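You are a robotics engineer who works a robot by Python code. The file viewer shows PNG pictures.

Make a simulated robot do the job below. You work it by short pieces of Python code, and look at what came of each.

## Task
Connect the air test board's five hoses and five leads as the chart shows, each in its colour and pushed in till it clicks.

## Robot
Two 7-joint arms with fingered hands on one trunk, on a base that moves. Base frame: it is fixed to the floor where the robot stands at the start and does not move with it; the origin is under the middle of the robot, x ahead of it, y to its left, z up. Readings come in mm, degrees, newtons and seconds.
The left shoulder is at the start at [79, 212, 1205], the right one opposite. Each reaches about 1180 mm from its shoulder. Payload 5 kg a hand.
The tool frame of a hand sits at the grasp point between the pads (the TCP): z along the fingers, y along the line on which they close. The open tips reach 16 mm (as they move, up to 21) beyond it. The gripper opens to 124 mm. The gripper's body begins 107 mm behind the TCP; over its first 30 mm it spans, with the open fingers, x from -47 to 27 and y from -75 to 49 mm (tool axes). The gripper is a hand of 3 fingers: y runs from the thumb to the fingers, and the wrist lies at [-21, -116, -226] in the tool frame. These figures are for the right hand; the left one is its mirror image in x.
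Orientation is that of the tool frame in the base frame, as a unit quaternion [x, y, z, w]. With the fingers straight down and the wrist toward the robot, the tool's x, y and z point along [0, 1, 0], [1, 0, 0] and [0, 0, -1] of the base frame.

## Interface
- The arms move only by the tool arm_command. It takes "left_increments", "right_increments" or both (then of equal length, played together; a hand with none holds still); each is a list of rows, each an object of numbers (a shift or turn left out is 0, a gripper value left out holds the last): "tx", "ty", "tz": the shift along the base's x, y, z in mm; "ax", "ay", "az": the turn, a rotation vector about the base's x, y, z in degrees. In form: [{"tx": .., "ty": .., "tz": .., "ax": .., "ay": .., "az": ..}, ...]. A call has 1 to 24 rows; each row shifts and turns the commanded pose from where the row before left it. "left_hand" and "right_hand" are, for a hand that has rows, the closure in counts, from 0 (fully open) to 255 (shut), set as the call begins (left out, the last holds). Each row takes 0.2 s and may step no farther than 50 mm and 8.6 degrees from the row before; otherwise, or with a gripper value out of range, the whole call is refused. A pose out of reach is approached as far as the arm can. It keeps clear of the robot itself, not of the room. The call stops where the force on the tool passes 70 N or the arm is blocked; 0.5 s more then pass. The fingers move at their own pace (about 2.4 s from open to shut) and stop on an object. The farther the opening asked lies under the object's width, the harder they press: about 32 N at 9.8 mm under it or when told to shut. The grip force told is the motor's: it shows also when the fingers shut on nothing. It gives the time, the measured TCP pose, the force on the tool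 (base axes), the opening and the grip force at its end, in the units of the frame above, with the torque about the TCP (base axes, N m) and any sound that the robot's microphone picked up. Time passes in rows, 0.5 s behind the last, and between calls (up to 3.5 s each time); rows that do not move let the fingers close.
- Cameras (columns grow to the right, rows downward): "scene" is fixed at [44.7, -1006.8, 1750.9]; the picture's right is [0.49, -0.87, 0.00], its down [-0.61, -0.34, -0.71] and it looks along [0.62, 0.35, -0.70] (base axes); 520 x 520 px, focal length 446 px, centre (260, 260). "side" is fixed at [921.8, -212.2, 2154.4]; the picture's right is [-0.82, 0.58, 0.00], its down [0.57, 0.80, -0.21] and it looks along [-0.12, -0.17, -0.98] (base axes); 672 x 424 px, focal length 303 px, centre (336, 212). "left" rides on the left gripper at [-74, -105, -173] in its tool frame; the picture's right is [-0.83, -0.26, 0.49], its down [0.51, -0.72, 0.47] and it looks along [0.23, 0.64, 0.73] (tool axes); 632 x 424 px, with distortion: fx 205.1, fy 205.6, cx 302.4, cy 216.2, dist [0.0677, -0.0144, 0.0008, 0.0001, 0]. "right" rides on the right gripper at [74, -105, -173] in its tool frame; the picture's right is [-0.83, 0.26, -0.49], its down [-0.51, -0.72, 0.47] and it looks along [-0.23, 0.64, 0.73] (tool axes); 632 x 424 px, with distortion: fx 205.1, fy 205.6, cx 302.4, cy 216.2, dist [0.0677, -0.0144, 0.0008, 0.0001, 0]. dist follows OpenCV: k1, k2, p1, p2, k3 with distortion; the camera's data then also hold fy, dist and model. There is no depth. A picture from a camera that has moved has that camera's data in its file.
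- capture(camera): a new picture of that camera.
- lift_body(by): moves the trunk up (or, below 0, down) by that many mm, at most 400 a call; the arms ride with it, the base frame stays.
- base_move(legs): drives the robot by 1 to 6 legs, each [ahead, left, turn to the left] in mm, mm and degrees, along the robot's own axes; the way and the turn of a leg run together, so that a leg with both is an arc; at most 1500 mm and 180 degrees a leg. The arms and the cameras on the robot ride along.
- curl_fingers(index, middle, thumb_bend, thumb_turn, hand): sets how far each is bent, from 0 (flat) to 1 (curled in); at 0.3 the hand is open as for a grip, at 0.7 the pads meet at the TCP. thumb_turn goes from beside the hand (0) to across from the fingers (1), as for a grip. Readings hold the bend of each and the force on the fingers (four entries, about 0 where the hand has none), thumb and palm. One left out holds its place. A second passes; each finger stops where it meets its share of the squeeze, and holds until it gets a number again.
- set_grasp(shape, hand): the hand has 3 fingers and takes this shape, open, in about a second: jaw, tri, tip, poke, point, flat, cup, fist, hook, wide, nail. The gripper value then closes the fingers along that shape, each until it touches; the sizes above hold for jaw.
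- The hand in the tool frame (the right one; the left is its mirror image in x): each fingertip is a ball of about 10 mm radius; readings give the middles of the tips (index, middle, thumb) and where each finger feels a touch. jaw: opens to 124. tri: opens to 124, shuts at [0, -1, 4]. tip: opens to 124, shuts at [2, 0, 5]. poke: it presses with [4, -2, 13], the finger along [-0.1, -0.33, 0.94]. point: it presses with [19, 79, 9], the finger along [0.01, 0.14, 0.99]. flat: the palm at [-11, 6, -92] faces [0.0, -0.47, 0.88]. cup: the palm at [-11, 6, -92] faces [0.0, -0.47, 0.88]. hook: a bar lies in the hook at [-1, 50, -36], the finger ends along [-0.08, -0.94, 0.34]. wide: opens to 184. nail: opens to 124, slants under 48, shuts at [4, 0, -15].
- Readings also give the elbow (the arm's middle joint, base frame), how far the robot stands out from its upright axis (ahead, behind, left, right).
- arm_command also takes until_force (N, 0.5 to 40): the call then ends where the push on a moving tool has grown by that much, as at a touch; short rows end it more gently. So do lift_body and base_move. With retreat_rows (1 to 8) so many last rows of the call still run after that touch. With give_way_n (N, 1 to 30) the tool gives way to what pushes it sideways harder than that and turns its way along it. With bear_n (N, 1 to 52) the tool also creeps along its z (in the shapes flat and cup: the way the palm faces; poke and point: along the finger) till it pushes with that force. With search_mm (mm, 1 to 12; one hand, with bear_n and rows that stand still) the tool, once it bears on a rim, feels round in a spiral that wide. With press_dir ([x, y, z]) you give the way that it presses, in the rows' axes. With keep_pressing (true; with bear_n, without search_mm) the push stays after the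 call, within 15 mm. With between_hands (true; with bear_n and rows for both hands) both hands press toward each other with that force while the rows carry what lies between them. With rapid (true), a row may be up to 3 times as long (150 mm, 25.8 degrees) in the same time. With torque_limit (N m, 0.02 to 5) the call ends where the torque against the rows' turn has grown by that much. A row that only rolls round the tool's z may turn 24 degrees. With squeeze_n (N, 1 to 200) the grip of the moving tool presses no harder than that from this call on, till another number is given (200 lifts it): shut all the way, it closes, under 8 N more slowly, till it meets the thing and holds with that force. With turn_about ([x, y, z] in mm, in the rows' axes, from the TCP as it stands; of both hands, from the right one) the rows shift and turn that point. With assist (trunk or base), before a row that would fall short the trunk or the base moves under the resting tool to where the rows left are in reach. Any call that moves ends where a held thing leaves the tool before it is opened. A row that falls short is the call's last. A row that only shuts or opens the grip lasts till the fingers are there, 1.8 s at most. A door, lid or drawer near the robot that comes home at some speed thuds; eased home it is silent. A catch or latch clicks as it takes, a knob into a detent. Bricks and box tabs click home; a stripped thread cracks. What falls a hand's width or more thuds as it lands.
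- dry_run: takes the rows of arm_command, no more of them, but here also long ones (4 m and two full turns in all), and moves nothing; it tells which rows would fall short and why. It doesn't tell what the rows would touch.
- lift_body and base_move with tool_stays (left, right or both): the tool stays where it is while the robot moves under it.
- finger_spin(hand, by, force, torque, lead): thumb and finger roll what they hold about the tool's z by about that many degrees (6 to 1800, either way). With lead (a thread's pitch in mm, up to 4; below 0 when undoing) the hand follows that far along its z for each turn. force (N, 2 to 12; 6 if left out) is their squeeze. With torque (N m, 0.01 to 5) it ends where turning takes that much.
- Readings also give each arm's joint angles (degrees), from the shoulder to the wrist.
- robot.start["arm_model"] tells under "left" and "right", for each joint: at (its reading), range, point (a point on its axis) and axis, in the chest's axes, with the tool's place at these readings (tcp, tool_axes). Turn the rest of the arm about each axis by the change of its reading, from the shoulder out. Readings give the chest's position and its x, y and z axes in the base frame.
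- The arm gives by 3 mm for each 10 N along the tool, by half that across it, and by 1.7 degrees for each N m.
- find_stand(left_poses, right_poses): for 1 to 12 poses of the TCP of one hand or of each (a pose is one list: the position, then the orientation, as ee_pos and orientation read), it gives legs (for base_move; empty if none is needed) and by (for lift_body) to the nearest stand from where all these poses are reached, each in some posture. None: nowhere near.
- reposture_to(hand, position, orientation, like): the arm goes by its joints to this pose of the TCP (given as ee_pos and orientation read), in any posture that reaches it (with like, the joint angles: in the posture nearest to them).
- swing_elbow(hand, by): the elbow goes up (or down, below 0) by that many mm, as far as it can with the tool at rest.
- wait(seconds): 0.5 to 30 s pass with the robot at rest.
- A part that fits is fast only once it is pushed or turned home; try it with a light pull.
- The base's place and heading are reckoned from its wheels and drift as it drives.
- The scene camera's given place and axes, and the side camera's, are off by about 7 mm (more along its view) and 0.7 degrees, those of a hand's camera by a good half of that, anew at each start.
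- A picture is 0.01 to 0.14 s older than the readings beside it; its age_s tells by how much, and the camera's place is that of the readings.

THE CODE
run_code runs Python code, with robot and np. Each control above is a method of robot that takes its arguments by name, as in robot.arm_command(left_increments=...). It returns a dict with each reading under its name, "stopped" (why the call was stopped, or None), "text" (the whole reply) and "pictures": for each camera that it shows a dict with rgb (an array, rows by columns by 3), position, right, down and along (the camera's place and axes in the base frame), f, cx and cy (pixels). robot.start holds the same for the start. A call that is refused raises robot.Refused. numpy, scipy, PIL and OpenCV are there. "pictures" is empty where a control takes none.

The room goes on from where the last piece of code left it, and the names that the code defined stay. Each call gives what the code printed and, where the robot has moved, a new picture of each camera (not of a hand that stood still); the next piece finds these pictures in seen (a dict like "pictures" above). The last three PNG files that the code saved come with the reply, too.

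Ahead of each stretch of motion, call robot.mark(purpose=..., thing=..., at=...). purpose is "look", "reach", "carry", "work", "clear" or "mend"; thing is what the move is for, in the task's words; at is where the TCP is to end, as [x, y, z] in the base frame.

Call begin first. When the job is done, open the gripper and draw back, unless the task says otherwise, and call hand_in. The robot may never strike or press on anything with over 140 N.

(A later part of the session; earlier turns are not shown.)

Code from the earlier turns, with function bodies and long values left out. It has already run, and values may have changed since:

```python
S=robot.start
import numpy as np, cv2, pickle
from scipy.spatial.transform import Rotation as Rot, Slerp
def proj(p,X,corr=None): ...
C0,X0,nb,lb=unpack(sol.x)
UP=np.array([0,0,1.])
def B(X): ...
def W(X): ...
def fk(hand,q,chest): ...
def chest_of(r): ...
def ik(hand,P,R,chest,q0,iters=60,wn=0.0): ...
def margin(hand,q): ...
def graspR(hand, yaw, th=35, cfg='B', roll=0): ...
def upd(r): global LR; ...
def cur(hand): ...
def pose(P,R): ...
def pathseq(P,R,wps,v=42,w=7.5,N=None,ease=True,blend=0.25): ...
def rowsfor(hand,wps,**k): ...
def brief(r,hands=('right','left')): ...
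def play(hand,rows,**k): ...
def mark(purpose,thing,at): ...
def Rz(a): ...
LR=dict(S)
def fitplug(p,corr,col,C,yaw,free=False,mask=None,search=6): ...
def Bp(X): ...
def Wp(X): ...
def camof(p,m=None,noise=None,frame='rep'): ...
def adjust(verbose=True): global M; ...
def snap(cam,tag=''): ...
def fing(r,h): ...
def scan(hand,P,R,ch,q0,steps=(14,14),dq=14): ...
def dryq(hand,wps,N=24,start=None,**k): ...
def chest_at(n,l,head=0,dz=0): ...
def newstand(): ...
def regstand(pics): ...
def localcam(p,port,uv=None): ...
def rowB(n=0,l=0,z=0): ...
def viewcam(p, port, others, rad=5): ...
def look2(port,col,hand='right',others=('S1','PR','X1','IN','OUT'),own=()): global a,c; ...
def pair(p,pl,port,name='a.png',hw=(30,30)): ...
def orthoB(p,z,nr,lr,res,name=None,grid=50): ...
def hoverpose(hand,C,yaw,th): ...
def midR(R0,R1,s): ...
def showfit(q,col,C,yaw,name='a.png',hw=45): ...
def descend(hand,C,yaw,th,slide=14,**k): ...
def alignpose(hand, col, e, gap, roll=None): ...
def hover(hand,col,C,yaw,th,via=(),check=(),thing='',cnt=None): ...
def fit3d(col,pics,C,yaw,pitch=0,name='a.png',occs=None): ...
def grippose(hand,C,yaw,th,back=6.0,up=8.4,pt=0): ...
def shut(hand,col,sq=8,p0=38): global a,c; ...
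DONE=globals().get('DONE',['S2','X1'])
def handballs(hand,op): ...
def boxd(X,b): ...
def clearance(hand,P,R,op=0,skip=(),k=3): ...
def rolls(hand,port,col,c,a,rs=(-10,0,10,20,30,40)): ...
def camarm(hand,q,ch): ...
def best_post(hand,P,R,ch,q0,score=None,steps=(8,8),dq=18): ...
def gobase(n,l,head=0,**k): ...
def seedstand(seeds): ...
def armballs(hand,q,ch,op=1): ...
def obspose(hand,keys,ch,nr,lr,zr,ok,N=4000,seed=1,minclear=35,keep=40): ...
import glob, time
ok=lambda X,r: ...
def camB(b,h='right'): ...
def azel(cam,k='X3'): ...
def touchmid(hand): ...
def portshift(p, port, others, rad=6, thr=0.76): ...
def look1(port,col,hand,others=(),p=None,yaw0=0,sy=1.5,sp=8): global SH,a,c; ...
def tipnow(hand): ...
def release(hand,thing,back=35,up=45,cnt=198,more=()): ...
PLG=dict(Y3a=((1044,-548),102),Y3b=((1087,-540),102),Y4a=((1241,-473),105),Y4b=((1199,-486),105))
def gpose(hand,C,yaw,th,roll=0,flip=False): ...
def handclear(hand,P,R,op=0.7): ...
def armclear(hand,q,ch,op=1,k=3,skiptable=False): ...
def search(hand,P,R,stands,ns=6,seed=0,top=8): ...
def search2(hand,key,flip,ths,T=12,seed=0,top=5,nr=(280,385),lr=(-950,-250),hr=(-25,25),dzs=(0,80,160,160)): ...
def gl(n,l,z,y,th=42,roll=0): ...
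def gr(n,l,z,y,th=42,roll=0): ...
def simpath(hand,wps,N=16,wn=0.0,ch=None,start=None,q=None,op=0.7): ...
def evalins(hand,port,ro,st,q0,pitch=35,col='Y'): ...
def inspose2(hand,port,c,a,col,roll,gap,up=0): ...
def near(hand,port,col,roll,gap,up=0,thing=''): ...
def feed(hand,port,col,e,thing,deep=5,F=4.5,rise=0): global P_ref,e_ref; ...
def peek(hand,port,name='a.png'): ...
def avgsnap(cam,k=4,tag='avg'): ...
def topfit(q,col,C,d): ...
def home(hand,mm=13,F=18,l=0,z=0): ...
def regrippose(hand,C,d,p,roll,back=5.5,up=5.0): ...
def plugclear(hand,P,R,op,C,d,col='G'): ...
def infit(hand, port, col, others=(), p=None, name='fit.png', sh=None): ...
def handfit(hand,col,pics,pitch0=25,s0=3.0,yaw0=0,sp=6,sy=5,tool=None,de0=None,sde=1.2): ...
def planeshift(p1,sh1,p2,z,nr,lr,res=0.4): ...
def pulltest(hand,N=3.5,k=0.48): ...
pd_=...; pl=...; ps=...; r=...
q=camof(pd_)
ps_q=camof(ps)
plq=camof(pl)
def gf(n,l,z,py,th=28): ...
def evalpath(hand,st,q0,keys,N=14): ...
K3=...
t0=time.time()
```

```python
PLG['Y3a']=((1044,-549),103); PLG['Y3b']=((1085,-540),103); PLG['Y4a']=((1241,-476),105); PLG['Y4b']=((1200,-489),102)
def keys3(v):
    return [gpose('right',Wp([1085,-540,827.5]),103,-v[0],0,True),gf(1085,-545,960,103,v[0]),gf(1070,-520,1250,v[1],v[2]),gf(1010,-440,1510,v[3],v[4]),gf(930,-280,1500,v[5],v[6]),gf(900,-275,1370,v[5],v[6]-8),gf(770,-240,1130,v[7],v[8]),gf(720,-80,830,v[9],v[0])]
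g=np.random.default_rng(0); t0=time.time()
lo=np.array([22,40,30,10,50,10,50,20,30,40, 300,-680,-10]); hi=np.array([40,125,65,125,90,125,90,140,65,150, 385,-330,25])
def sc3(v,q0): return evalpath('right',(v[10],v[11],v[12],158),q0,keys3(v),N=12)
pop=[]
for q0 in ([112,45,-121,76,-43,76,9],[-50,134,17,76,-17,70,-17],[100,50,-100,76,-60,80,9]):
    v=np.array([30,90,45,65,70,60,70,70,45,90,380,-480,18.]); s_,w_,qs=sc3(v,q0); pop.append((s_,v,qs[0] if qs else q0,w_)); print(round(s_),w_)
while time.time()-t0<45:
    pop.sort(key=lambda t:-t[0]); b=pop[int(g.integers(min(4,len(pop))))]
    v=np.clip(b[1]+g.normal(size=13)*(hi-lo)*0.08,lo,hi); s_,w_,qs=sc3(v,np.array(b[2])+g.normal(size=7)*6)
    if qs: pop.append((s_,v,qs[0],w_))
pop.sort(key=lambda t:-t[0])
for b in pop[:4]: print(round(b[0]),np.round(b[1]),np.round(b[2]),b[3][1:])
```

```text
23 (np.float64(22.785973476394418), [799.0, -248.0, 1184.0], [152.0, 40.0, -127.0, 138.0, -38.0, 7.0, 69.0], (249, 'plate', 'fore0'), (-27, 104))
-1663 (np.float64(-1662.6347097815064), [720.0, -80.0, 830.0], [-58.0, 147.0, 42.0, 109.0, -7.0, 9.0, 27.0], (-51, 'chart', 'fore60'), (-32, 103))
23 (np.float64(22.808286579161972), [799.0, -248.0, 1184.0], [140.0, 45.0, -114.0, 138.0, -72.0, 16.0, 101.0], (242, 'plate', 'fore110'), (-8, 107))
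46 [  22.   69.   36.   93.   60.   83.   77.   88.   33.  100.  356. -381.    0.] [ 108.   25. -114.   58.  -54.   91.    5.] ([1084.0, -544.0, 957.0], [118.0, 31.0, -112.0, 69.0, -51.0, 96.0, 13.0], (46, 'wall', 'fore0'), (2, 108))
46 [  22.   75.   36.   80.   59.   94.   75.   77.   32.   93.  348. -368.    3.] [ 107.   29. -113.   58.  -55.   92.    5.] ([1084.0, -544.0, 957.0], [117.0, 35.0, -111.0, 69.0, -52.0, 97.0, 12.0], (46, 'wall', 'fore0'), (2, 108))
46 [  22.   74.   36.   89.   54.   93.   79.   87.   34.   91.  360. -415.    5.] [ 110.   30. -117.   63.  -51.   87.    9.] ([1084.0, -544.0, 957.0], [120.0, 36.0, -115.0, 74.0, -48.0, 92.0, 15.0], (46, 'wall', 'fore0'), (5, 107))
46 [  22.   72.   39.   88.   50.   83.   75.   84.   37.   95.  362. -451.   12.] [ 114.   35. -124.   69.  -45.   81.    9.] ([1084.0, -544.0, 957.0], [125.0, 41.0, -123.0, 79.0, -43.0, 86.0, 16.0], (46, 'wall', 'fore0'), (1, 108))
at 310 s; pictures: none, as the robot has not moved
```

```python
B3=pop[0]; best3=[b for b in pop[:40] if b[0]>44]; print([(np.round(b[1][10:]).tolist()) for b in best3[:20]])
qq=[52,37,-10,104,-2,-94,108]
for st in ((356,-420,3,158),(350,-600,0,158),(300,-600,0,158),(300,-660,0,158)):
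    print(st)
    for port,ro,pi,col in (('PF',3,22,'B'),('B1',0,22,'B'),('B1',20,22,'B'),('X4',0,30,'Y'),('X5',0,30,'Y')):
        print('   ',port,ro,evalins('left',port,ro,st,qq,pi,col))
    P_,R_=gpose('left',Wp([841,166,827.5]),-126,42); q_,e_=ik('left',P_,R_,chest_at(*st),[30,47,-5,57,97,-63,-17],60,0.02); print('    B1a pick',round(e_,1),np.round(q_))
def keys4(v): return [gpose('right',Wp([1200,-489,827.5]),102,v[0]),gr(1200,-495,960,102,v[0]),gr(1190,-530,1250,v[1],v[2]),gr(1060,-500,1510,v[3],v[4]),gr(930,-280,1500,v[5],v[6]),gr(900,-275,1370,v[5],v[6]-8),gr(770,-200,1130,v[7],v[8]),gr(700,-200,830,v[9],v[0])]
for st in ((350,-600,0,158),(300,-600,0,158),(380,-600,10,158),(300,-660,10,158),(360,-660,15,158)):
    out=[]
    for q0 in ([122,38,-123,89,-134,11,-74],[122,38,-123,89,46,-11,106],[110,25,-110,60,60,-20,90]):
        s_,w_,qs=evalpath('right',st,q0,keys4([40,95,50,80,70,70,70,70,50,60]),12); out.append((round(s_),np.round(qs[0]).tolist() if qs else None,w_[1:] if w_ else None))
    print(st,max(out,key=lambda t:t[0]))
```

```text
[[356.0, -381.0, 0.0], [348.0, -368.0, 3.0], [360.0, -415.0, 5.0], [362.0, -451.0, 12.0], [349.0, -359.0, 2.0], [337.0, -388.0, 5.0], [353.0, -359.0, -0.0], [350.0, -439.0, 13.0], [362.0, -490.0, 12.0], [358.0, -399.0, 2.0], [348.0, -382.0, 2.0], [358.0, -373.0, 6.0], [348.0, -397.0, 2.0], [358.0, -441.0, 8.0], [363.0, -409.0, 10.0], [350.0, -379.0, 3.0], [354.0, -435.0, 8.0], [357.0, -336.0, 1.0], [371.0, -398.0, 4.0], [361.0, -399.0, 7.0]]
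(356, -420, 3, 158)
    PF 3 (18, [68.0, 64.0, -51.0, 114.0, 29.0, -97.0, 135.0], [563.0, 223.0, 1194.0])
    B1 0 (9, [54.0, -11.0, 8.0, 122.0, -48.0, -106.0, 58.0], [650.0, -276.0, 947.0])
    B1 20 (19, [98.0, 65.0, -72.0, 121.0, 56.0, -96.0, 150.0], [620.0, 226.0, 1286.0])
    X4 0 (16, [38.0, 19.0, -20.0, 113.0, -24.0, -99.0, 111.0], [516.0, -54.0, 917.0])
    X5 0 (13, [34.0, -7.0, -6.0, 112.0, -44.0, -88.0, 92.0], [494.0, -258.0, 892.0])
    B1a pick 0.0 [ 34.  54.  -3.  66. 108. -90. -48.]
(350, -600, 0, 158)
    PF 3 (38, [54.0, 78.0, -37.0, 102.0, 36.0, -77.0, 125.0], [503.0, 76.0, 1264.0])
    B1 0 (16, [68.0, 73.0, -41.0, 116.0, 35.0, -99.0, 128.0], [548.0, 64.0, 1253.0])
    B1 20 (26, [56.0, 75.0, -25.0, 111.0, 54.0, -89.0, 126.0], [517.0, 72.0, 1256.0])
    X4 0 (29, [32.0, 23.0, 4.0, 109.0, -15.0, -86.0, 98.0], [482.0, -199.0, 926.0])
    X5 0 (24, [33.0, 28.0, -6.0, 111.0, -14.0, -91.0, 108.0], [489.0, -168.0, 941.0])
    B1a pick 36.1 [  74.   54.  -13.    5.   86. -109.  -82.]
(300, -600, 0, 158)
    PF 3 (37, [67.0, 73.0, -46.0, 94.0, 36.0, -78.0, 122.0], [497.0, 62.0, 1245.0])
    B1 0 (16, [77.0, 69.0, -48.0, 108.0, 34.0, -99.0, 126.0], [540.0, 48.0, 1244.0])
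    B1 20 (25, [69.0, 70.0, -35.0, 104.0, 52.0, -90.0, 123.0], [513.0, 56.0, 1241.0])
    X4 0 (31, [39.0, 22.0, 3.0, 102.0, -16.0, -84.0, 97.0], [481.0, -209.0, 930.0])
    X5 0 (25, [66.0, 57.0, -59.0, 105.0, 15.0, -90.0, 146.0], [561.0, -1.0, 1145.0])
    B1a pick 62.3 [  80.   52.  -14.    2.   81. -109.  -81.]
(300, -660, 0, 158)
    PF 3 (43, [67.0, 74.0, -46.0, 88.0, 38.0, -72.0, 117.0], [490.0, 6.0, 1254.0])
    B1 0 (22, [75.0, 72.0, -46.0, 104.0, 36.0, -93.0, 122.0], [516.0, 0.0, 1259.0])
    B1 20 (30, [67.0, 73.0, -34.0, 99.0, 55.0, -85.0, 118.0], [496.0, 5.0, 1258.0])
    X4 0 (35, [55.0, 62.0, -43.0, 99.0, 15.0, -79.0, 137.0], [507.0, -38.0, 1149.0])
    X5 0 (31, [38.0, 22.0, 3.0, 102.0, -15.0, -84.0, 97.0], [480.0, -267.0, 931.0])
    B1a pick 121.9 [  82.   55.  -14.    2.   79. -114.  -83.]
(350, -600, 0, 158) (-1, [108.0, 17.0, -123.0, 67.0, 42.0, 1.0, 106.0], ([887.0, -267.0, 1345.0], [139.0, 6.0, -93.0, 126.0, 37.0, -84.0, 172.0], (99, '', ''), (-41, 99)))
(300, -600, 0, 158) (-7, [112.0, 8.0, -137.0, 55.0, 50.0, 11.0, 111.0], ([1189.0, -528.0, 1239.0], [154.0, 17.0, -147.0, 87.0, 60.0, 11.0, 130.0], (99, '', ''), (-18, 106)))
(380, -600, 10, 158) (-16, [101.0, 36.0, -109.0, 81.0, 30.0, -9.0, 106.0], ([732.0, -200.0, 967.0], [94.0, -10.0, -111.0, 116.0, 11.0, -115.0, 172.0], (15, 'chart', 'elbow'), (-18, 106)))
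(300, -660, 10, 158) (-1, [110.0, 20.0, -128.0, 61.0, 71.0, 3.0, 85.0], ([822.0, -230.0, 1226.0], [128.0, 1.0, -99.0, 118.0, 32.0, -92.0, 172.0], (99, '', ''), (-36, 101)))
(360, -660, 15, 158) (-2, [98.0, 36.0, -103.0, 78.0, 35.0, -12.0, 101.0], ([887.0, -267.0, 1345.0], [135.0, 12.0, -92.0, 126.0, 37.0, -95.0, 172.0], (298, 'wall', 'elbow'), (-34, 102)))
at 310 s; pictures: none, as the robot has not moved
```

```python
ST_A=(362,-440,8,158)
def optpath(keysf,v0,lo,hi,q0s,st,T=20,seed=0,N=12):
    g=np.random.default_rng(seed); t0=time.time(); pop=[]; lo,hi=np.array(lo,float),np.array(hi,float)
    for q0 in q0s:
        s_,w_,qs=evalpath('right',st,q0,keysf(np.array(v0,float)),N)
        if qs: pop.append((s_,np.array(v0,float),qs[0],w_,qs))
    while time.time()-t0<T:
        pop.sort(key=lambda t:-t[0]); b=pop[int(g.integers(min(4,len(pop))))]
        v=np.clip(b[1]+g.normal(size=len(lo))*(hi-lo)*0.09,lo,hi); s_,w_,qs=evalpath('right',st,np.array(b[2])+g.normal(size=7)*6,keysf(v),N)
        if qs: pop.append((s_,v,qs[0],w_,qs))
    pop.sort(key=lambda t:-t[0]); b=pop[0]; print(round(b[0]),np.round(b[1]),np.round(b[2]),b[3][1:]); return b
b4=optpath(keys4,[40,95,50,80,70,70,70,70,50,60],[34,40,30,0,50,0,50,0,30,0],[48,130,70,150,90,150,90,160,65,160],[[122,38,-123,89,-134,11,-74],[130,45,-130,85,-120,30,-80],[110,60,-110,80,-130,20,-70]],ST_A,22)
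for q_ in b4[4]: print(np.round(q_),np.round(Bp(fk('right',q_,chest_at(*ST_A))[0])),armclear('right',q_,chest_at(*ST_A),0.7,1,True))
b3=optpath(keys3,B3[1][:10],lo[:10]+[6,0,0,0,0,0,0,0,0,0],hi[:10],[[114,35,-124,69,-45,81,9]],ST_A,18)
for q_ in b3[4]: print(np.round(q_),np.round(Bp(fk('right',q_,chest_at(*ST_A))[0])),armclear('right',q_,chest_at(*ST_A),0.7,1,True))
```

```text
-7 [39. 69. 55. 32. 70. 36. 63. 62. 54. 36.] [ 111.   41. -128.   78. -127.   -7.  -91.] ([926.0, -280.0, 1479.0], [154.0, 20.0, -87.0, 131.0, -116.0, 115.0, 6.0], (99, '', ''), (2, 108))
[ 111.   41. -128.   78. -127.   -7.  -91.] [1203. -490.  821.] [(15, 'chart', 'fore210')]
[ 111.   41. -128.   78. -127.   -7.  -91.] [1203. -490.  821.] [(15, 'chart', 'fore210')]
[ 130.   45. -138.   91. -124.   -4.  -85.] [1200. -496.  961.] [(48, 'plate', 'thumb')]
[ 124.   61. -111.  106. -130.   20.  -77.] [1195. -512. 1100.] [(47, 'plate', 'thumb')]
[ 125.   66.  -97.  117. -137.   39.  -57.] [1189. -528. 1239.] [(81, 'wall', 'index')]
[ 130.   65.  -89.  130. -144.   66.  -35.] [1132. -517. 1366.] [(158, 'wall', 'index')]
[ 140.   55.  -82.  135. -139.   97.  -20.] [1069. -501. 1491.] [(236, 'wall', 'index')]
[ 143.   36.  -79.  135. -130.  115.  -10.] [ 995. -390. 1505.] [(310, 'wall', 'index')]
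[ 154.   20.  -87.  131. -116.  115.    6.] [ 925. -279. 1478.] [(363, 'plate', 'index')]
[ 148.   13.  -95.  138. -116.  115.   16.] [ 887. -267. 1345.] [(271, 'valves', 'index')]
[ 141.    4. -106.  144. -131.  112.   24.] [ 822. -230. 1226.] [(224, 'valves', 'index')]
[ 132.   -8. -120.  142. -143.  112.   31.] [ 764. -200. 1103.] [(240, 'valves', 'index')]
[ 118.  -18. -129.  129. -135.  115.   42.] [ 732. -200.  966.] [(183, 'table', 'palm')]
[ 103.  -23. -136.  112. -130.  113.   45.] [ 700. -200.  830.] [(56, 'table', 'palm')]
45 [ 22.  69.  36.  93.  60.  83.  77.  88.  33. 100.] [ 113.   30. -124.   66.  -45.   83.    8.] ([720.0, -80.0, 830.0], [120.0, -12.0, -132.0, 88.0, -27.0, 40.0, 43.0], (83, 'valves', 'fore160'), (4, 107))
[ 113.   30. -124.   66.  -45.   83.    8.] [1082. -538.  823.] [(38, 'chart', 'index')]
[ 113.   30. -124.   66.  -45.   83.    8.] [1082. -538.  823.] [(38, 'chart', 'index')]
[ 124.   36. -123.   76.  -43.   88.   15.] [1084. -544.  957.] [(46, 'wall', 'fore0')]
[ 133.   45. -119.   86.  -35.   84.   28.] [1078. -534. 1092.] [(59, 'plate', 'middle')]
[ 142.   53. -115.   94.  -27.   76.   42.] [1071. -522. 1226.] [(93, 'plate', 'thumb')]
[ 146.   52. -108.   93.  -18.   82.   40.] [1046. -488. 1354.] [(123, 'wall', 'fore0')]
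[ 147.   48. -100.   88.   -8.   90.   34.] [1017. -449. 1480.] [(121, 'wall', 'fore0')]
[145.  47. -95. 100.  -2.  68.  30.] [ 961. -341. 1504.] [(193, 'wall', 'fore0')]
[141.  47. -97. 113.  -4.  50.  26.] [ 913. -277. 1426.] [(251, 'plate', 'cam')]
[ 142.   43. -107.  119.  -12.   45.   32.] [ 863. -265. 1302.] [(207, 'plate', 'cam')]
[ 145.   31. -118.  123.  -19.   40.   43.] [ 799. -248. 1184.] [(178, 'chart', 'cam')]
[ 140.   15. -124.  118.  -23.   35.   46.] [ 759. -206. 1066.] [(150, 'chart', 'cam')]
[ 131.    1. -128.  106.  -25.   35.   45.] [ 740. -143.  948.] [(116, 'valves', 'fore110')]
[ 120.  -12. -132.   88.  -27.   40.   43.] [720. -80. 830.] [(75, 'table', 'palm')]
at 310 s; pictures: none, as the robot has not moved
```

```python
ch=chest_of(LR); chA=chest_at(*ST_A); print(Bp(ch[0]),Bp(chest_at(221,-666.5,0.4,158)[0]),Bp(chA[0]))
def before(P,R,chA=None,ch_=None):
    ch_=ch_ or chest_of(LR); T=ch_[1]@chA[1].T; return ch_[0]+T@(P-chA[0]),T@R
qn=np.array(LR['right_joint angles']); print(qn)
Pt,Rt=gf(1078,-530,1250,95,30); qt,e_=ik('right',Pt,Rt,chA,[142,53,-115,94,-27,76,42],40,0); print(np.round(qt),e_)
for s in np.linspace(0,1,11):
    q_=qn+(qt-qn)*s; P_,R_,pts,_=fk('right',q_,ch); print(round(s,1),np.round(q_),np.round(Bp(P_)),'el',np.round(Bp(pts[3])),'z',B(R_[:,2]),armclear('right',q_,ch,0.7,1),camarm('right',q_,ch))
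```

```text
[ 208.16 -668.05 1378.2 ] [ 280.69 -665.08 1373.2 ] [ 420.98 -430.7  1373.2 ]
[ -2.3 119.2  24.  134.9  89.8 -51.4  60.4]
[ 142.   43. -114.   82.  -29.   99.   29.] 0.004564415186407834
0.0 [ -2. 119.  24. 135.  90. -51.  60.] [ 717. -920. 1316.] el [  306. -1290.  1612.] z [-0.01  0.09 -1.  ] [(285, 'chart', 'index')] (-80, 72)
0.1 [ 12. 112.  10. 130.  78. -36.  57.] [ 791. -980. 1394.] el [  253. -1322.  1560.] z [ 0.34  0.22 -0.91] [(346, 'chart', 'index')] (-71, 81)
0.2 [ 27. 104.  -4. 124.  66. -21.  54.] [  834. -1034.  1463.] el [  229. -1344.  1494.] z [ 0.62  0.31 -0.73] [(402, 'chart', 'thumb')] (-58, 91)
0.3 [ 41.  96. -17. 119.  54.  -6.  51.] [  858. -1064.  1513.] el [  237. -1356.  1430.] z [ 0.78  0.37 -0.5 ] [(436, 'chart', 'thumb')] (-43, 99)
0.4 [ 55.  89. -31. 114.  42.   9.  48.] [  872. -1055.  1544.] el [  273. -1357.  1379.] z [ 0.85  0.45 -0.28] [(449, 'chart', 'thumb')] (-27, 104)
0.5 [ 70.  81. -45. 109.  30.  24.  45.] [  879. -1007.  1561.] el [  330. -1348.  1352.] z [ 0.82  0.57 -0.11] [(445, 'chart', 'thumb')] (-12, 107)
0.6 [ 84.  74. -59. 103.  18.  39.  42.] [ 876. -932. 1564.] el [  396. -1329.  1355.] z [ 0.71  0.7  -0.03] [(403, 'chart', 'cam')] (1, 107)
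0.7 [ 99.  66. -72.  98.   7.  54.  39.] [ 862. -852. 1549.] el [  457. -1302.  1389.] z [ 0.56  0.83 -0.07] [(381, 'chart', 'cam')] (13, 107)
0.8 [113.  58. -86.  93.  -5.  69.  35.] [ 848. -799. 1519.] el [  502. -1267.  1452.] z [ 0.41  0.88 -0.25] [(395, 'chart', 'cam')] (22, 105)
0.9 [ 127.   51. -100.   88.  -17.   84.   32.] [ 843. -797. 1492.] el [  521. -1226.  1533.] z [ 0.33  0.78 -0.53] [(381, 'wall', 'fore0')] (28, 104)
1.0 [ 142.   43. -114.   82.  -29.   99.   29.] [ 846. -855. 1502.] el [  508. -1181.  1623.] z [ 0.35  0.5  -0.79] [(387, 'wall', 'fore0')] (32, 103)
at 310 s; pictures: none, as the robot has not moved
```

```python
x_,y_,h_=LR['robot x, y, heading']; cp_,cR_=chest_of(LR); CH1=(Rz(-h_)@(cp_-[x_,y_,0]),Rz(-h_)@cR_); cp0,cR0=chest_of(S); CH0=(cp0-np.array([2.1,-0.7,0]),cR0)
print(CH0,CH1, Rot.from_matrix(CH1[1]@CH0[1].T).as_rotvec(degrees=True))
def chest_at(n,l,head=0,dz=158):
    a_=np.degrees(np.arctan2(nb[1],nb[0]))+head; s=dz/158; cp=CH0[0]*(1-s)+CH1[0]*s; cR=Rot.from_rotvec(Rot.from_matrix(CH1[1]@CH0[1].T).as_rotvec()*s).as_matrix()@CH0[1]
    return Wp([n,l,0])+Rz(a_)@cp, Rz(a_)@cR
print('shoulders',[np.round(Bp(fk(h,LR[h+'_joint angles'],chest_of(LR))[2][1])) for h in ('left','right')])
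g=np.random.default_rng(1); t0=time.time()
lo=np.array([26,40,30,10,50,10,50,20,30,40, 330,-640,-10,0]); hi=np.array([40,125,65,125,90,125,90,140,65,150, 400,-330,25,158])
pop=[]
for dz in (0,80,158):
  for q0 in ([112,45,-121,76,-43,76,9],[100,30,-110,56,-60,85,9]):
    v=np.array([27,72,38,90,58,85,77,85,34,98,390,-440,10.,dz]); s_,w_,qs=evalpath('right',tuple(v[10:]),q0,keys3(v),12); print(dz,round(s_),w_[1:] if w_ else '')
    if qs: pop.append((s_,v,qs[0],w_,qs))
while time.time()-t0<40:
    pop.sort(key=lambda t:-t[0]); b=pop[int(g.integers(min(4,len(pop))))]
    v=np.clip(b[1]+g.normal(size=14)*(hi-lo)*0.08,lo,hi); s_,w_,qs=evalpath('right',tuple(v[10:]),np.array(b[2])+g.normal(size=7)*6,keys3(v),12)
    if qs: pop.append((s_,v,qs[0],w_,qs))
pop.sort(key=lambda t:-t[0])
for b in pop[:5]: print(round(b[0]),np.round(b[1]),np.round(b[2]),b[3][1:])
```

```text
(array([  59.7,    1. , 1215.2]), array([[ 0.87,  0.  ,  0.5 ],
       [ 0.  ,  1.  ,  0.  ],
       [-0.5 ,  0.  ,  0.87]])) (array([ -11.96,   -3.09, 1378.2 ]), array([[ 0.99,  0.  ,  0.13],
       [-0.  ,  1.  , -0.  ],
       [-0.13,  0.  ,  0.99]])) [ -0.02 -21.95  -0.12]
shoulders [array([ 227., -456., 1376.]), array([ 229., -880., 1376.])]
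0 42 ([1084.0, -544.0, 958.0], [135.0, 46.0, -117.0, 88.0, -38.0, 94.0, 22.0], (42, 'wall', 'fore0'), (17, 106))
0 4 ([1082.0, -538.0, 823.0], [115.0, 46.0, -105.0, 84.0, -51.0, 93.0, 21.0], (4, 'chart', 'elbow'), (14, 107))
80 42 ([1084.0, -544.0, 958.0], [118.0, 40.0, -121.0, 79.0, -39.0, 91.0, 14.0], (42, 'wall', 'fore0'), (1, 108))
80 42 ([1084.0, -544.0, 958.0], [109.0, 43.0, -105.0, 79.0, -47.0, 97.0, 20.0], (42, 'wall', 'fore0'), (15, 106))
158 42 ([1084.0, -544.0, 958.0], [100.0, 33.0, -125.0, 66.0, -37.0, 89.0, 6.0], (42, 'wall', 'fore0'), (-13, 107))
158 42 ([1084.0, -544.0, 958.0], [93.0, 37.0, -109.0, 66.0, -48.0, 95.0, 12.0], (42, 'wall', 'fore0'), (0, 108))
44 [  27.   41.   42.   66.   55.   80.   69.   69.   33.  119.  388. -438.   10.   55.] [ 113.   38. -123.   76.  -42.   85.   10.] ([1082.0, -538.0, 823.0], [113.0, 38.0, -123.0, 76.0, -42.0, 85.0, 10.0], (44, 'wall', 'fore0'), (-9, 107))
44 [  26.   45.   42.   61.   56.   62.   67.   65.   30.  121.  390. -452.   10.   63.] [ 113.   35. -126.   74.  -39.   84.    9.] ([1082.0, -538.0, 823.0], [113.0, 35.0, -126.0, 74.0, -39.0, 84.0, 9.0], (44, 'wall', 'fore0'), (-12, 107))
44 [  26.   40.   47.   61.   57.   82.   71.   65.   30.  134.  388. -435.   11.   71.] [ 111.   37. -125.   73.  -41.   84.    8.] ([1082.0, -538.0, 823.0], [111.0, 37.0, -125.0, 73.0, -41.0, 84.0, 8.0], (44, 'wall', 'fore0'), (-13, 107))
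44 [  26.   40.   45.   80.   57.   92.   66.   80.   38.  125.  390. -406.   13.   45.] [ 118.   45. -127.   80.  -42.   84.    9.] ([1082.0, -538.0, 823.0], [118.0, 45.0, -127.0, 80.0, -42.0, 84.0, 9.0], (44, 'wall', 'fore0'), (-11, 107))
44 [  26.   46.   47.   85.   60.   80.   65.   87.   34.  140.  387. -408.   11.   50.] [ 116.   41. -125.   77.  -42.   86.    9.] ([1082.0, -538.0, 823.0], [116.0, 41.0, -125.0, 77.0, -42.0, 86.0, 9.0], (44, 'wall', 'fore0'), (-11, 107))
at 310 s; pictures: none, as the robot has not moved
```

```python
ST_A=(390,-440,8,158); chA=chest_at(*ST_A); ch=chest_of(LR)
b3=optpath(keys3,[28,72,38,85,58,85,72,80,34,105],[28,40,30,10,50,10,50,20,30,40],[29,125,65,125,90,125,90,140,65,150],[[100,30,-120,60,-42,86,7]],ST_A,10)
for q_ in b3[4]: print(np.round(q_),np.round(Bp(fk('right',q_,chA)[0])),'el',np.round(Bp(fk('right',q_,chA)[2][3])),armclear('right',q_,chA,0.7,2,True))
Pt,Rt=gf(1070,-530,1230,85,36); qt,e_=ik('right',Pt,Rt,chA,b3[4][4],40,0); print(np.round(qt),e_)
for s in np.linspace(0,1,11):
    q_=qn+(qt-qn)*s; P_,R_,pts,_=fk('right',q_,ch); print(round(s,1),np.round(q_),np.round(Bp(P_)),'el',np.round(Bp(pts[3])),armclear('right',q_,ch,0.7,1),camarm('right',q_,ch))
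for port,ro,pi,col in (('PF',3,22,'B'),('B1',0,22,'B'),('B1',20,22,'B'),('X4',0,30,'Y'),('X5',0,30,'Y')): print('   ',port,ro,evalins('left',port,ro,ST_A,qq,pi,col))
```

```text
43 [ 28.  66.  43. 101.  65.  52.  87. 125.  35.  94.] [  85.   26. -117.   51.  -44.   90.   -0.] ([1082.0, -538.0, 823.0], [85.0, 26.0, -117.0, 51.0, -44.0, 90.0, -0.0], (43, 'wall', 'fore0'), (-24, 105))
[  85.   26. -117.   51.  -44.   90.   -0.] [1082. -538.  823.] el [ 878. -771. 1262.] [(39, 'chart', 'index'), (43, 'wall', 'fore0')]
[  85.   26. -117.   51.  -44.   90.   -0.] [1082. -538.  823.] el [ 878. -771. 1262.] [(39, 'chart', 'index'), (43, 'wall', 'fore0')]
[  98.   34. -115.   67.  -41.   92.   10.] [1084. -543.  982.] el [ 869. -837. 1358.] [(44, 'wall', 'fore0'), (63, 'chart', 'index')]
[ 107.   47. -110.   83.  -31.   81.   29.] [1076. -530. 1140.] el [ 817. -928. 1420.] [(60, 'plate', 'thumb'), (87, 'chart', 'index')]
[ 115.   53. -104.   90.  -23.   77.   38.] [1060. -506. 1295.] el [ 781. -965. 1459.] [(132, 'wall', 'fore0'), (145, 'plate', 'thumb')]
[117.  45. -95.  80. -11.  94.  30.] [1025. -461. 1443.] el [ 813. -913. 1490.] [(107, 'wall', 'fore0'), (282, 'plate', 'thumb')]
[117.  48. -91.  93.  -7.  73.  29.] [ 983. -386. 1507.] el [ 798. -933. 1492.] [(183, 'wall', 'fore0'), (337, 'plate', 'cam')]
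[118.  52. -92. 118. -11.  24.  32.] [ 941. -301. 1501.] el [ 774. -964. 1487.] [(313, 'plate', 'cam'), (335, 'wall', 'fore0')]
[ 117.   50. -103.  129.  -17.    7.   33.] [ 898. -274. 1370.] el [ 787. -952. 1478.] [(239, 'chart', 'cam'), (266, 'plate', 'thumb')]
[ 116.   43. -107.  121.  -20.   35.   30.] [ 853. -262. 1284.] el [ 822. -901. 1485.] [(205, 'chart', 'cam'), (215, 'plate', 'cam')]
[ 116.   30. -110.  111.  -23.   57.   27.] [ 810. -251. 1203.] el [ 868. -800. 1496.] [(170, 'plate', 'cam'), (184, 'chart', 'cam')]
[ 112.   13. -115.  102.  -27.   71.   25.] [ 766. -228. 1107.] el [ 896. -664. 1478.] [(120, 'valves', 'cam'), (139, 'plate', 'cam')]
[ 103.    4. -122.   96.  -30.   53.   34.] [ 743. -154.  969.] el [ 902. -588. 1401.] [(101, 'valves', 'fore0'), (106, 'sol', 'fore0')]
[  92.   -6. -128.   85.  -31.   38.   42.] [720. -80. 830.] el [ 880. -507. 1309.] [(71, 'table', 'palm'), (96, 'valves', 'fore160')]
[ 113.   45. -108.   80.  -29.   91.   32.] 7.276270804127094e-05
0.0 [ -2. 119.  24. 135.  90. -51.  60.] [ 717. -920. 1316.] el [  306. -1290.  1612.] [(285, 'chart', 'index')] (-80, 72)
0.1 [  9. 112.  11. 129.  78. -37.  58.] [ 793. -982. 1370.] el [  262. -1321.  1560.] [(324, 'chart', 'index')] (-71, 80)
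0.2 [ 21. 104.  -2. 124.  66. -23.  55.] [  842. -1040.  1412.] el [  240. -1343.  1498.] [(362, 'chart', 'thumb')] (-59, 90)
0.3 [ 32.  97. -16. 119.  54.  -9.  52.] [  875. -1077.  1432.] el [  243. -1356.  1434.] [(376, 'chart', 'thumb')] (-45, 97)
0.4 [ 44.  90. -29. 113.  42.   6.  49.] [  899. -1077.  1433.] el [  269. -1358.  1377.] [(365, 'chart', 'thumb')] (-30, 103)
0.5 [ 55.  82. -42. 108.  30.  20.  46.] [  917. -1039.  1419.] el [  314. -1350.  1335.] [(330, 'chart', 'thumb')] (-16, 106)
0.6 [ 67.  75. -55. 102.  18.  34.  43.] [ 924. -970. 1394.] el [  373. -1333.  1314.] [(280, 'chart', 'thumb')] (-2, 107)
0.7 [ 78.  67. -68.  97.   7.  49.  40.] [ 918. -890. 1357.] el [  437. -1308.  1316.] [(230, 'chart', 'thumb')] (10, 107)
0.8 [ 90.  60. -81.  91.  -5.  63.  37.] [ 901. -827. 1308.] el [  498. -1275.  1342.] [(191, 'chart', 'thumb')] (20, 106)
0.9 [101.  53. -95.  86. -17.  77.  35.] [ 885. -807. 1258.] el [  549. -1237.  1391.] [(159, 'chart', 'thumb')] (27, 104)
1.0 [ 113.   45. -108.   80.  -29.   91.   32.] [ 882. -844. 1230.] el [  582. -1194.  1457.] [(144, 'chart', 'thumb')] (32, 103)
    PF 3 (23, [57.0, 58.0, -61.0, 104.0, 29.0, -92.0, 131.0], [539.0, 183.0, 1207.0])
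    B1 0 (11, [35.0, -8.0, 5.0, 113.0, -43.0, -104.0, 62.0], [622.0, -265.0, 969.0])
    B1 20 (18, [69.0, 56.0, -63.0, 112.0, 51.0, -97.0, 140.0], [581.0, 179.0, 1249.0])
    X4 0 (23, [20.0, 11.0, -16.0, 104.0, -27.0, -91.0, 103.0], [491.0, -133.0, 922.0])
    X5 0 (21, [21.0, 8.0, -21.0, 104.0, -31.0, -94.0, 106.0], [499.0, -158.0, 920.0])
at 310 s; pictures: none, as the robot has not moved
```

```python
Ph,Rh=hoverpose('left',Wp([841,166,827.3]),-126,42); Pp,Rp=before(Ph+UP*120,Rh,chA); P,R=cur('left'); print(Bp(Pp))
wps=[(P+W([-90,110,10]),midR(R,Rp,0.35)),(Pp,Rp)]
t=dryq('left',wps); print(t); o=simpath('left',wps); qe=o[-1][2]; print('after drive',armclear('left',qe,chA,1,3),armclear('right',qn,chA,1,3))
if 'every' in t:
    mark('reach','blue hose (B1 to pusher front)',Ph+UP*120)
    r=play('left',rowsfor('left',wps,v=42,w=8),left_hand=197)
    print(armclear('left',LR['left_joint angles'],chA,1,3))
    r=gobase(*ST_A[:3]); pl=snap('left','st5'); pr=snap('right','st5'); regstand([pl,pr])
```

```text
[ 778.76  -92.97 1003.42]
every row is in reach
  worst ((115, 'clamp', 'index'), array([ 923., -306., 1029.]), array([  36.,    6.,    9.,  106.,  -12., -113.,   80.]), np.float64(0.0), array([ 484., -396.,  975.]))
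  end ((170, 'valves', 'palm'), array([ 779.,  -93., 1003.]), array([  39.,   44.,    8.,   58.,   86., -115.,  -39.]), np.float64(0.4), array([ 431., -117., 1105.])) max err 0.4
after drive [(84, 'reg', 'palm'), (92, 'pusher', 'palm'), (102, 'knob', 'palm')] [(234, 'chart', 'index'), (256, 'plate', 'index'), (339, 'wall', 'index')]
stopped: None | t 314.0
  left B [ 788.1  -102.52 1001.6 ] F [ 0.18  0.38 -1.1 ] open 28.6 grip 0.1 q [38.7, 50.0, -2.2, 57.9, 97.1, -108.7, -39.1] el [ 422.  -98. 1132.]
   ["left joints allow a turn about the tool's z of: [20.0, -190.0]"]
[(84, 'reg', 'palm'), (95, 'pusher', 'palm'), (100, 'knob', 'palm')]
stopped: None | t 317.1
  right B [ 927.04 -634.8  1317.6 ] F [-0.52  0.56  0.3 ] open 29.2 grip 0.1 q [-1.9, 119.2, 24.1, 134.9, 89.9, -51.6, 60.3] el [  566. -1051.  1612.]
  left B [ 884.39  193.68 1002.6 ] F [-0.07  0.19 -0.2 ] open 28.6 grip 0.1 q [38.7, 50.0, -2.1, 58.0, 97.0, -108.7, -39.0] el [ 521.  152. 1130.]
base at [ 395.78 -442.36    0.  ] -12.5
stand [-20.31 -12.22   2.34] rms px 0.21065966824950783 [12, 10]
at 317 s; pictures: scene, right, left, side
```

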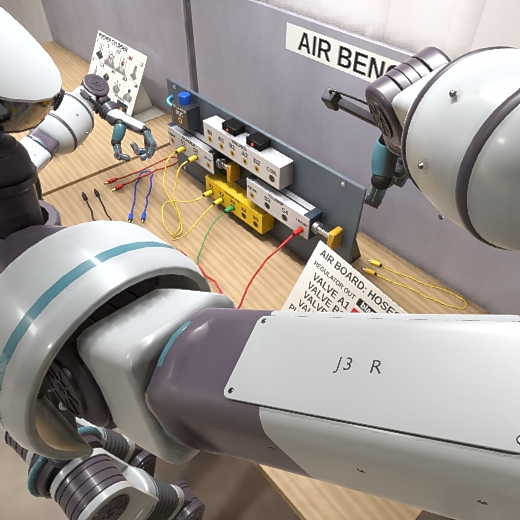

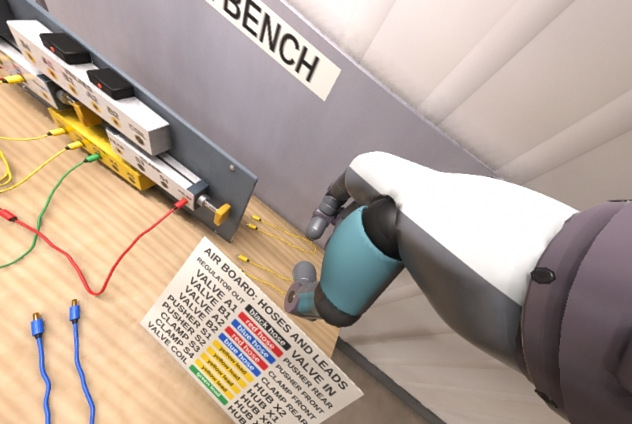

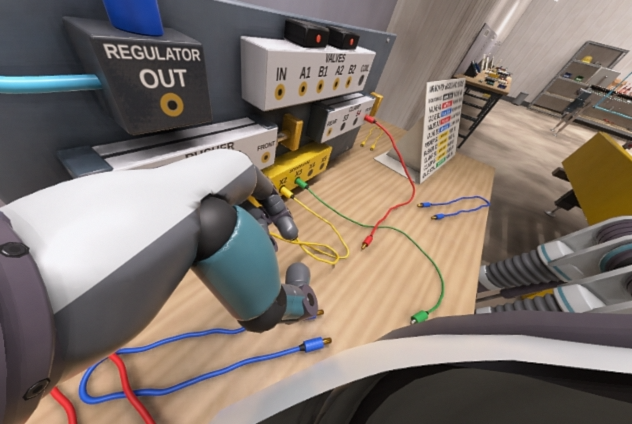

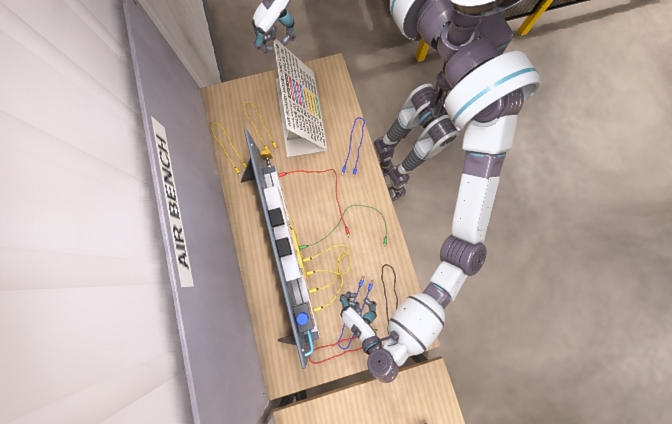

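```python
adjust(); ch=chest_of(LR); print('base',Bp(np.r_[LR['robot x, y, heading'][:2],0]),'chest',Bp(ch[0]))
qr=camof(pr)
for k,(nl,yw) in PLG.items():
    C2,y2,s=fitplug(qr,None,'Y',Wp([*nl,827.5]),yw,search=6); print(k,np.round(Bp(C2),1),round(y2),round(s,2))
qn=np.array(LR['right_joint angles']); Pt,Rt=gf(1072,-540,1200,88,34); qt,e_=ik('right',Pt,Rt,ch,[111,45,-109,80,-30,88,30],40,0); print(np.round(qt),e_)
for s in np.linspace(0,1,11):
    q_=qn+(qt-qn)*s; P_,R_,pts,_=fk('right',q_,ch); print(round(s,1),np.round(q_),np.round(Bp(P_)),'el',np.round(Bp(pts[3])),armclear('right',q_,ch,0.7,1))
qm=qn+(qt-qn)*0.5; Pm,Rm,_,_=fk('right',qm,ch)
mark('reach','yellow lead behind the chart',Pt)
try:
    r=upd(robot.reposture_to(hand='right',position=list(map(float,Pm)),orientation=pose(Pm,Rm)[3:],like=list(map(float,qm)))); brief(r,('right',))
    if not r['stopped'] and np.abs(np.array(r['right_joint angles'])-qm).max()<35:
        r=upd(robot.reposture_to(hand='right',position=list(map(float,Pt)),orientation=pose(Pt,Rt)[3:],like=list(map(float,qt)))); brief(r,('right',))
except robot.Refused as ex: print('refused',ex)
```

```text
rms 0.59 he {'left': array([ 0.39,  0.73,  3.31, -0.05, -0.07, -0.17]), 'right': array([-0.52, -2.05, -0.92, -0.01,  0.15, -0.31])} stand {0: array([-19.27,   1.44,   3.23]), 1: array([-19.28,  -2.22,  -0.91]), 2: array([-19.39,  -0.97,  -6.71]), 3: array([-19.87,  -5.  ,   7.15]), 4: array([-20.  ,  -7.53,   8.38]), 5: array([-20.3 , -12.47,   2.95])} z [1081.5   981.4   881.32] [827.89]
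   right st3 8 noise [-0.2  -0.08 -0.23 -0.03  0.09  0.01] bad []
   left st3 2 noise [ 0.25  0.24  0.13  0.   -0.03  0.05] bad []
   left hover 6 noise [-0.04 -0.14 -0.35  0.08 -0.   -0.02] bad []
   left st4 9 noise [-0.   -0.    0.13 -0.05 -0.02 -0.  ] bad []
   left st5 12 noise [-0.12 -0.16 -0.11 -0.05  0.04  0.01] bad []
   right st5 10 noise [ 0.12  0.16 -0.07  0.01 -0.01 -0.03] bad []
base [ 393.12 -445.8     0.  ] chest [ 380.21 -444.92 1377.8 ]
Y3a [1057.7 -614.4  827.5] 117 0.51
Y3b [1086.2 -542.9  827.5] 109 0.9
Y4a [1241.5 -478.8  827.5] 117 0.81
Y4b [1200.6 -491.8  827.5] 96 0.82
[ 112.   44. -110.   79.  -31.   93.   29.] 0.001236786289224368
0.0 [ -2. 119.  24. 135.  90. -52.  60.] [ 918. -626. 1318.] el [  560. -1048.  1612.] [(235, 'chart', 'index')]
0.1 [  9. 112.  11. 129.  78. -37.  57.] [1002. -679. 1370.] el [  520. -1085.  1559.] [(272, 'wall', 'index')]
0.2 [ 21. 104.  -3. 124.  66. -23.  54.] [1060. -732. 1409.] el [  502. -1110.  1496.] [(234, 'wall', 'index')]
0.3 [ 32.  97. -16. 118.  54.  -8.  51.] [1098. -764. 1425.] el [  507. -1122.  1431.] [(210, 'wall', 'index')]
0.4 [ 44.  89. -29. 113.  42.   6.  48.] [1123. -760. 1421.] el [  534. -1120.  1374.] [(196, 'wall', 'index')]
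0.5 [ 55.  82. -43. 107.  29.  21.  44.] [1136. -717. 1402.] el [  579. -1105.  1331.] [(192, 'wall', 'index')]
0.6 [ 66.  74. -56. 101.  17.  35.  41.] [1134. -645. 1372.] el [  636. -1080.  1309.] [(162, 'chart', 'fore160')]
0.7 [ 78.  67. -70.  96.   5.  50.  38.] [1115. -566. 1331.] el [  696. -1045.  1311.] [(145, 'chart', 'fore160')]
0.8 [ 89.  59. -83.  90.  -7.  64.  35.] [1088. -508. 1278.] el [  753. -1004.  1337.] [(117, 'plate', 'thumb')]
0.9 [100.  52. -96.  85. -19.  79.  32.] [1068. -496. 1226.] el [ 799. -958. 1385.] [(73, 'plate', 'thumb')]
1.0 [ 112.   44. -110.   79.  -31.   93.   29.] [1072. -540. 1200.] el [ 827. -909. 1451.] [(73, 'wall', 'fore0')]
stopped: None | t 320.0
  right B [1149.17 -721.08 1402.3 ] F [-0.32 -0.01  0.1 ] open 29.2 grip 0.1 q [-25.9, 100.7, 27.6, 107.2, 61.7, 32.0, 20.4] el [  592. -1107.  1443.]
at 320 s; pictures: scene, right, side
```

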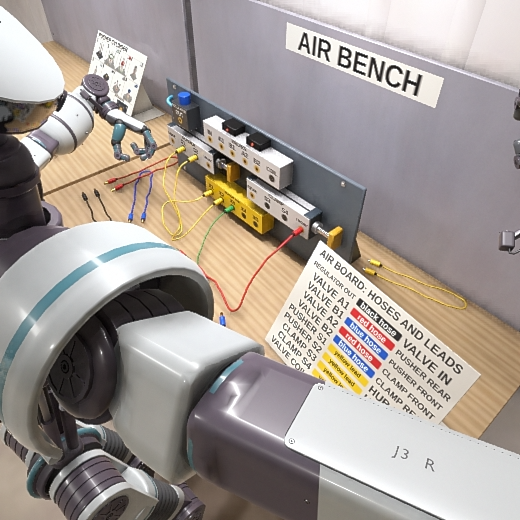

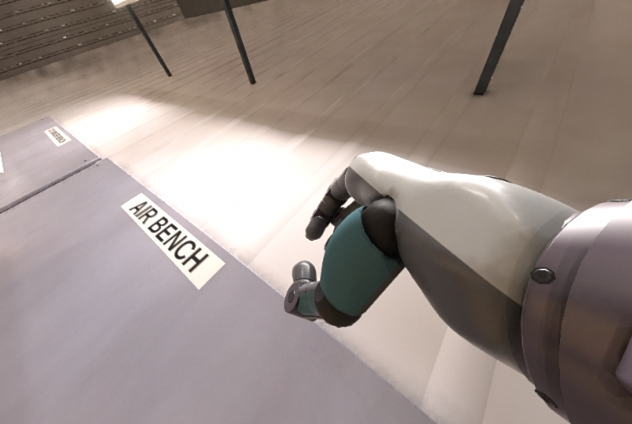

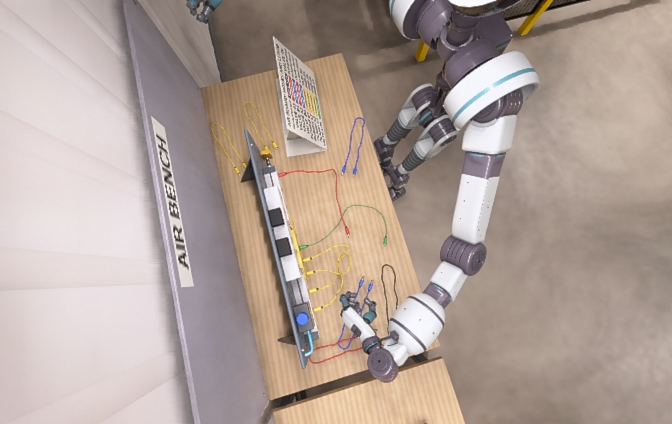

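```python
qn=np.array(LR['right_joint angles']); ch=chest_of(LR)
for s in np.linspace(0,1,11):
    q_=qn+(qt-qn)*s; P_,R_,pts,_=fk('right',q_,ch); print(round(s,1),np.round(q_),np.round(Bp(P_)),'el',np.round(Bp(pts[3])),armclear('right',q_,ch,0.7,1))
Pg,Rg=gpose('right',Wp([1085,-540,827.5]),103,-28,0,True)
o=simpath('right',[(Pt,Rt),gf(1085,-545,960,103,28),(Pg,Rg)],N=12)
for x in o: print(x)
print('scan at target'); 
for k,q_,el in scan('right',Pt,Rt,ch,qt,(16,16),16): print(k,np.round(q_),np.round(el),round(margin('right',q_)))
```

```text
0.0 [-26. 101.  28. 107.  62.  32.  20.] [1136. -718. 1403.] el [  580. -1102.  1443.] [(193, 'wall', 'index')]
0.1 [-12.  95.  14. 104.  52.  38.  21.] [1124. -781. 1397.] el [  547. -1115.  1409.] [(204, 'chart', 'cam')]
0.2 [  2.  89.   0. 102.  43.  44.  22.] [1110. -811. 1374.] el [  532. -1120.  1365.] [(164, 'chart', 'cam')]
0.3 [ 15.  84. -14.  99.  34.  50.  23.] [1100. -806. 1340.] el [  538. -1115.  1318.] [(120, 'chart', 'cam')]
0.4 [ 29.  78. -27.  96.  25.  56.  24.] [1094. -767. 1304.] el [  565. -1102.  1278.] [(82, 'chart', 'cam')]
0.5 [ 43.  73. -41.  93.  15.  63.  25.] [1088. -704. 1272.] el [  608. -1080.  1252.] [(72, 'chart', 'cam')]
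0.6 [ 57.  67. -55.  90.   6.  69.  25.] [1078. -630. 1245.] el [  663. -1051.  1246.] [(58, 'chart', 'fore160')]
0.7 [ 70.  61. -68.  88.  -3.  75.  26.] [1064. -563. 1222.] el [  720. -1018.  1264.] [(73, 'chart', 'fore160')]
0.8 [ 84.  56. -82.  85. -12.  81.  27.] [1052. -518. 1201.] el [ 771. -982. 1305.] [(70, 'plate', 'thumb')]
0.9 [ 98.  50. -96.  82. -22.  87.  28.] [1053. -508. 1187.] el [ 810. -945. 1368.] [(55, 'plate', 'thumb')]
1.0 [ 112.   44. -110.   79.  -31.   93.   29.] [1072. -539. 1194.] el [ 829. -909. 1447.] [(71, 'wall', 'fore0')]
  worst ((20, 'wall', 'fore0'), array([1082., -538.,  823.]), array([-66., 147.,  33.,  63., -18.,  78., -10.]), np.float64(250.1), array([ 865., -837., 1456.]))
  end ((20, 'wall', 'fore0'), array([1082., -538.,  823.]), array([-66., 147.,  33.,  63., -18.,  78., -10.]), np.float64(250.1), array([ 865., -837., 1456.])) max err 250.1
((196, 'wall', 'thumb'), array([1128., -695., 1376.]), array([-30., 107.,  26., 101.,  49.,  46.,  26.]), np.float64(0.0), array([  616., -1081.,  1478.]))
((193, 'wall', 'thumb'), array([1120., -672., 1349.]), array([-34., 114.,  25.,  95.,  41.,  59.,  26.]), np.float64(0.0), array([  657., -1053.,  1507.]))
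((166, 'wall', 'fore0'), array([1111., -648., 1323.]), array([-39., 121.,  26.,  89.,  34.,  69.,  24.]), np.float64(0.0), array([  697., -1019.,  1528.]))
((130, 'wall', 'fore0'), array([1103., -625., 1297.]), array([-42., 128.,  26.,  85.,  27.,  77.,  21.]), np.float64(0.0), array([ 735., -981., 1544.]))
((101, 'wall', 'fore0'), array([1094., -602., 1270.]), array([-44., 134.,  27.,  81.,  19.,  82.,  17.]), np.float64(0.0), array([ 767., -940., 1558.]))
((81, 'wall', 'fore0'), array([1086., -579., 1244.]), array([-45., 140.,  27.,  79.,  11.,  85.,  12.]), np.float64(0.0), array([ 793., -896., 1572.]))
((72, 'wall', 'fore0'), array([1078., -555., 1217.]), array([-46., 147.,  27.,  79.,   3.,  86.,   8.]), np.float64(0.0), array([ 813., -849., 1586.]))
((67, 'wall', 'fore0'), array([1074., -541., 1160.]), array([-53., 147.,  36.,  78., -11.,  86.,   8.]), np.float64(2.3), array([ 837., -839., 1547.]))
((54, 'wall', 'fore0'), array([1079., -543., 1076.]), array([-63., 147.,  43.,  74., -21.,  87.,   7.]), np.float64(4.0), array([ 862., -833., 1480.]))
((35, 'wall', 'fore0'), array([1083., -544.,  992.]), array([-66., 147.,  42.,  69., -24.,  86.,   1.]), np.float64(74.6), array([ 866., -833., 1460.]))
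((25, 'wall', 'fore0'), array([1084., -542.,  907.]), array([-66., 147.,  37.,  65., -22.,  82.,  -5.]), np.float64(161.8), array([ 866., -835., 1457.]))
((20, 'wall', 'fore0'), array([1082., -538.,  823.]), array([-66., 147.,  33.,  63., -18.,  78., -10.]), np.float64(250.1), array([ 865., -837., 1456.]))
scan at target
-15 [  67.  -10.   27.   80. -150.  168.   28.] [ 838. -526. 1153.] -53
-14 [  66.   -8.   24.   80. -138.  166.   37.] [ 838. -542. 1145.] -51
-13 [  65.   -5.   20.   80. -126.  164.   46.] [ 838. -564. 1136.] -49
-12 [  63.   -1.   15.   80. -114.  160.   53.] [ 839. -594. 1127.] -45
-11 [  62.    4.    8.   80. -103.  154.   58.] [ 839. -634. 1122.] -39
-10 [ 62.  11.  -0.  80. -94. 148.  60.] [ 839. -682. 1123.] -33
-9 [ 62.  17.  -9.  80. -85. 140.  60.] [ 838. -732. 1134.] -25
-8 [ 64.  24. -19.  80. -78. 133.  58.] [ 837. -781. 1154.] -18
-7 [ 67.  30. -29.  80. -71. 126.  56.] [ 836. -823. 1184.] -11
-6 [ 72.  36. -40.  80. -65. 119.  53.] [ 835. -857. 1218.] -4
-5 [ 77.  40. -51.  80. -59. 113.  49.] [ 834. -883. 1256.] 2
-4 [ 84.  43. -62.  80. -54. 108.  46.] [ 832. -901. 1295.] 7
-3 [ 91.  45. -74.  80. -48. 104.  42.] [ 831. -913. 1334.] 11
-2 [ 98.  46. -86.  80. -43. 100.  38.] [ 830. -917. 1373.] 15
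-1 [105.  46. -98.  80. -37.  96.  33.] [ 828. -917. 1411.] 19
0 [ 112.   45. -110.   80.  -31.   93.   29.] [ 827. -910. 1450.] 22
1 [ 119.   42. -121.   80.  -25.   90.   24.] [ 826. -898. 1488.] 25
2 [ 125.   39. -132.   80.  -18.   88.   18.] [ 825. -879. 1526.] 15
3 [ 130.   35. -143.   80.  -10.   87.   12.] [ 824. -852. 1562.] 4
4 [ 134.   29. -153.   80.   -2.   86.    5.] [ 823. -819. 1594.] -6
5 [ 137.   23. -162.   80.    6.   86.   -2.] [ 822. -778. 1621.] -15
6 [ 138.   17. -171.   80.   15.   87.   -9.] [ 821. -731. 1641.] -24
7 [ 139.   10. -180.   80.   23.   90.  -16.] [ 821. -681. 1651.] -33
8 [ 138.    3. -189.   80.   31.   93.  -23.] [ 821. -628. 1652.] -42
9 [ 136.   -4. -198.   80.   39.   98.  -29.] [ 821. -576. 1642.] -51
10 [ 134.  -10. -208.   80.   47.  103.  -34.] [ 822. -527. 1622.] -61
11 [ 130.  -16. -217.   80.   54.  109.  -39.] [ 823. -483. 1593.] -70
12 [ 125.  -21. -228.   80.   61.  115.  -44.] [ 825. -447. 1557.] -81
13 [ 119.  -25. -238.   80.   67.  121.  -47.] [ 826. -419. 1516.] -91
14 [ 113.  -28. -249.   80.   73.  128.  -50.] [ 827. -400. 1472.] -102
15 [ 106.  -29. -260.   80.   79.  134.  -52.] [ 829. -389. 1427.] -113
at 320 s; pictures: none, as the robot has not moved
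```

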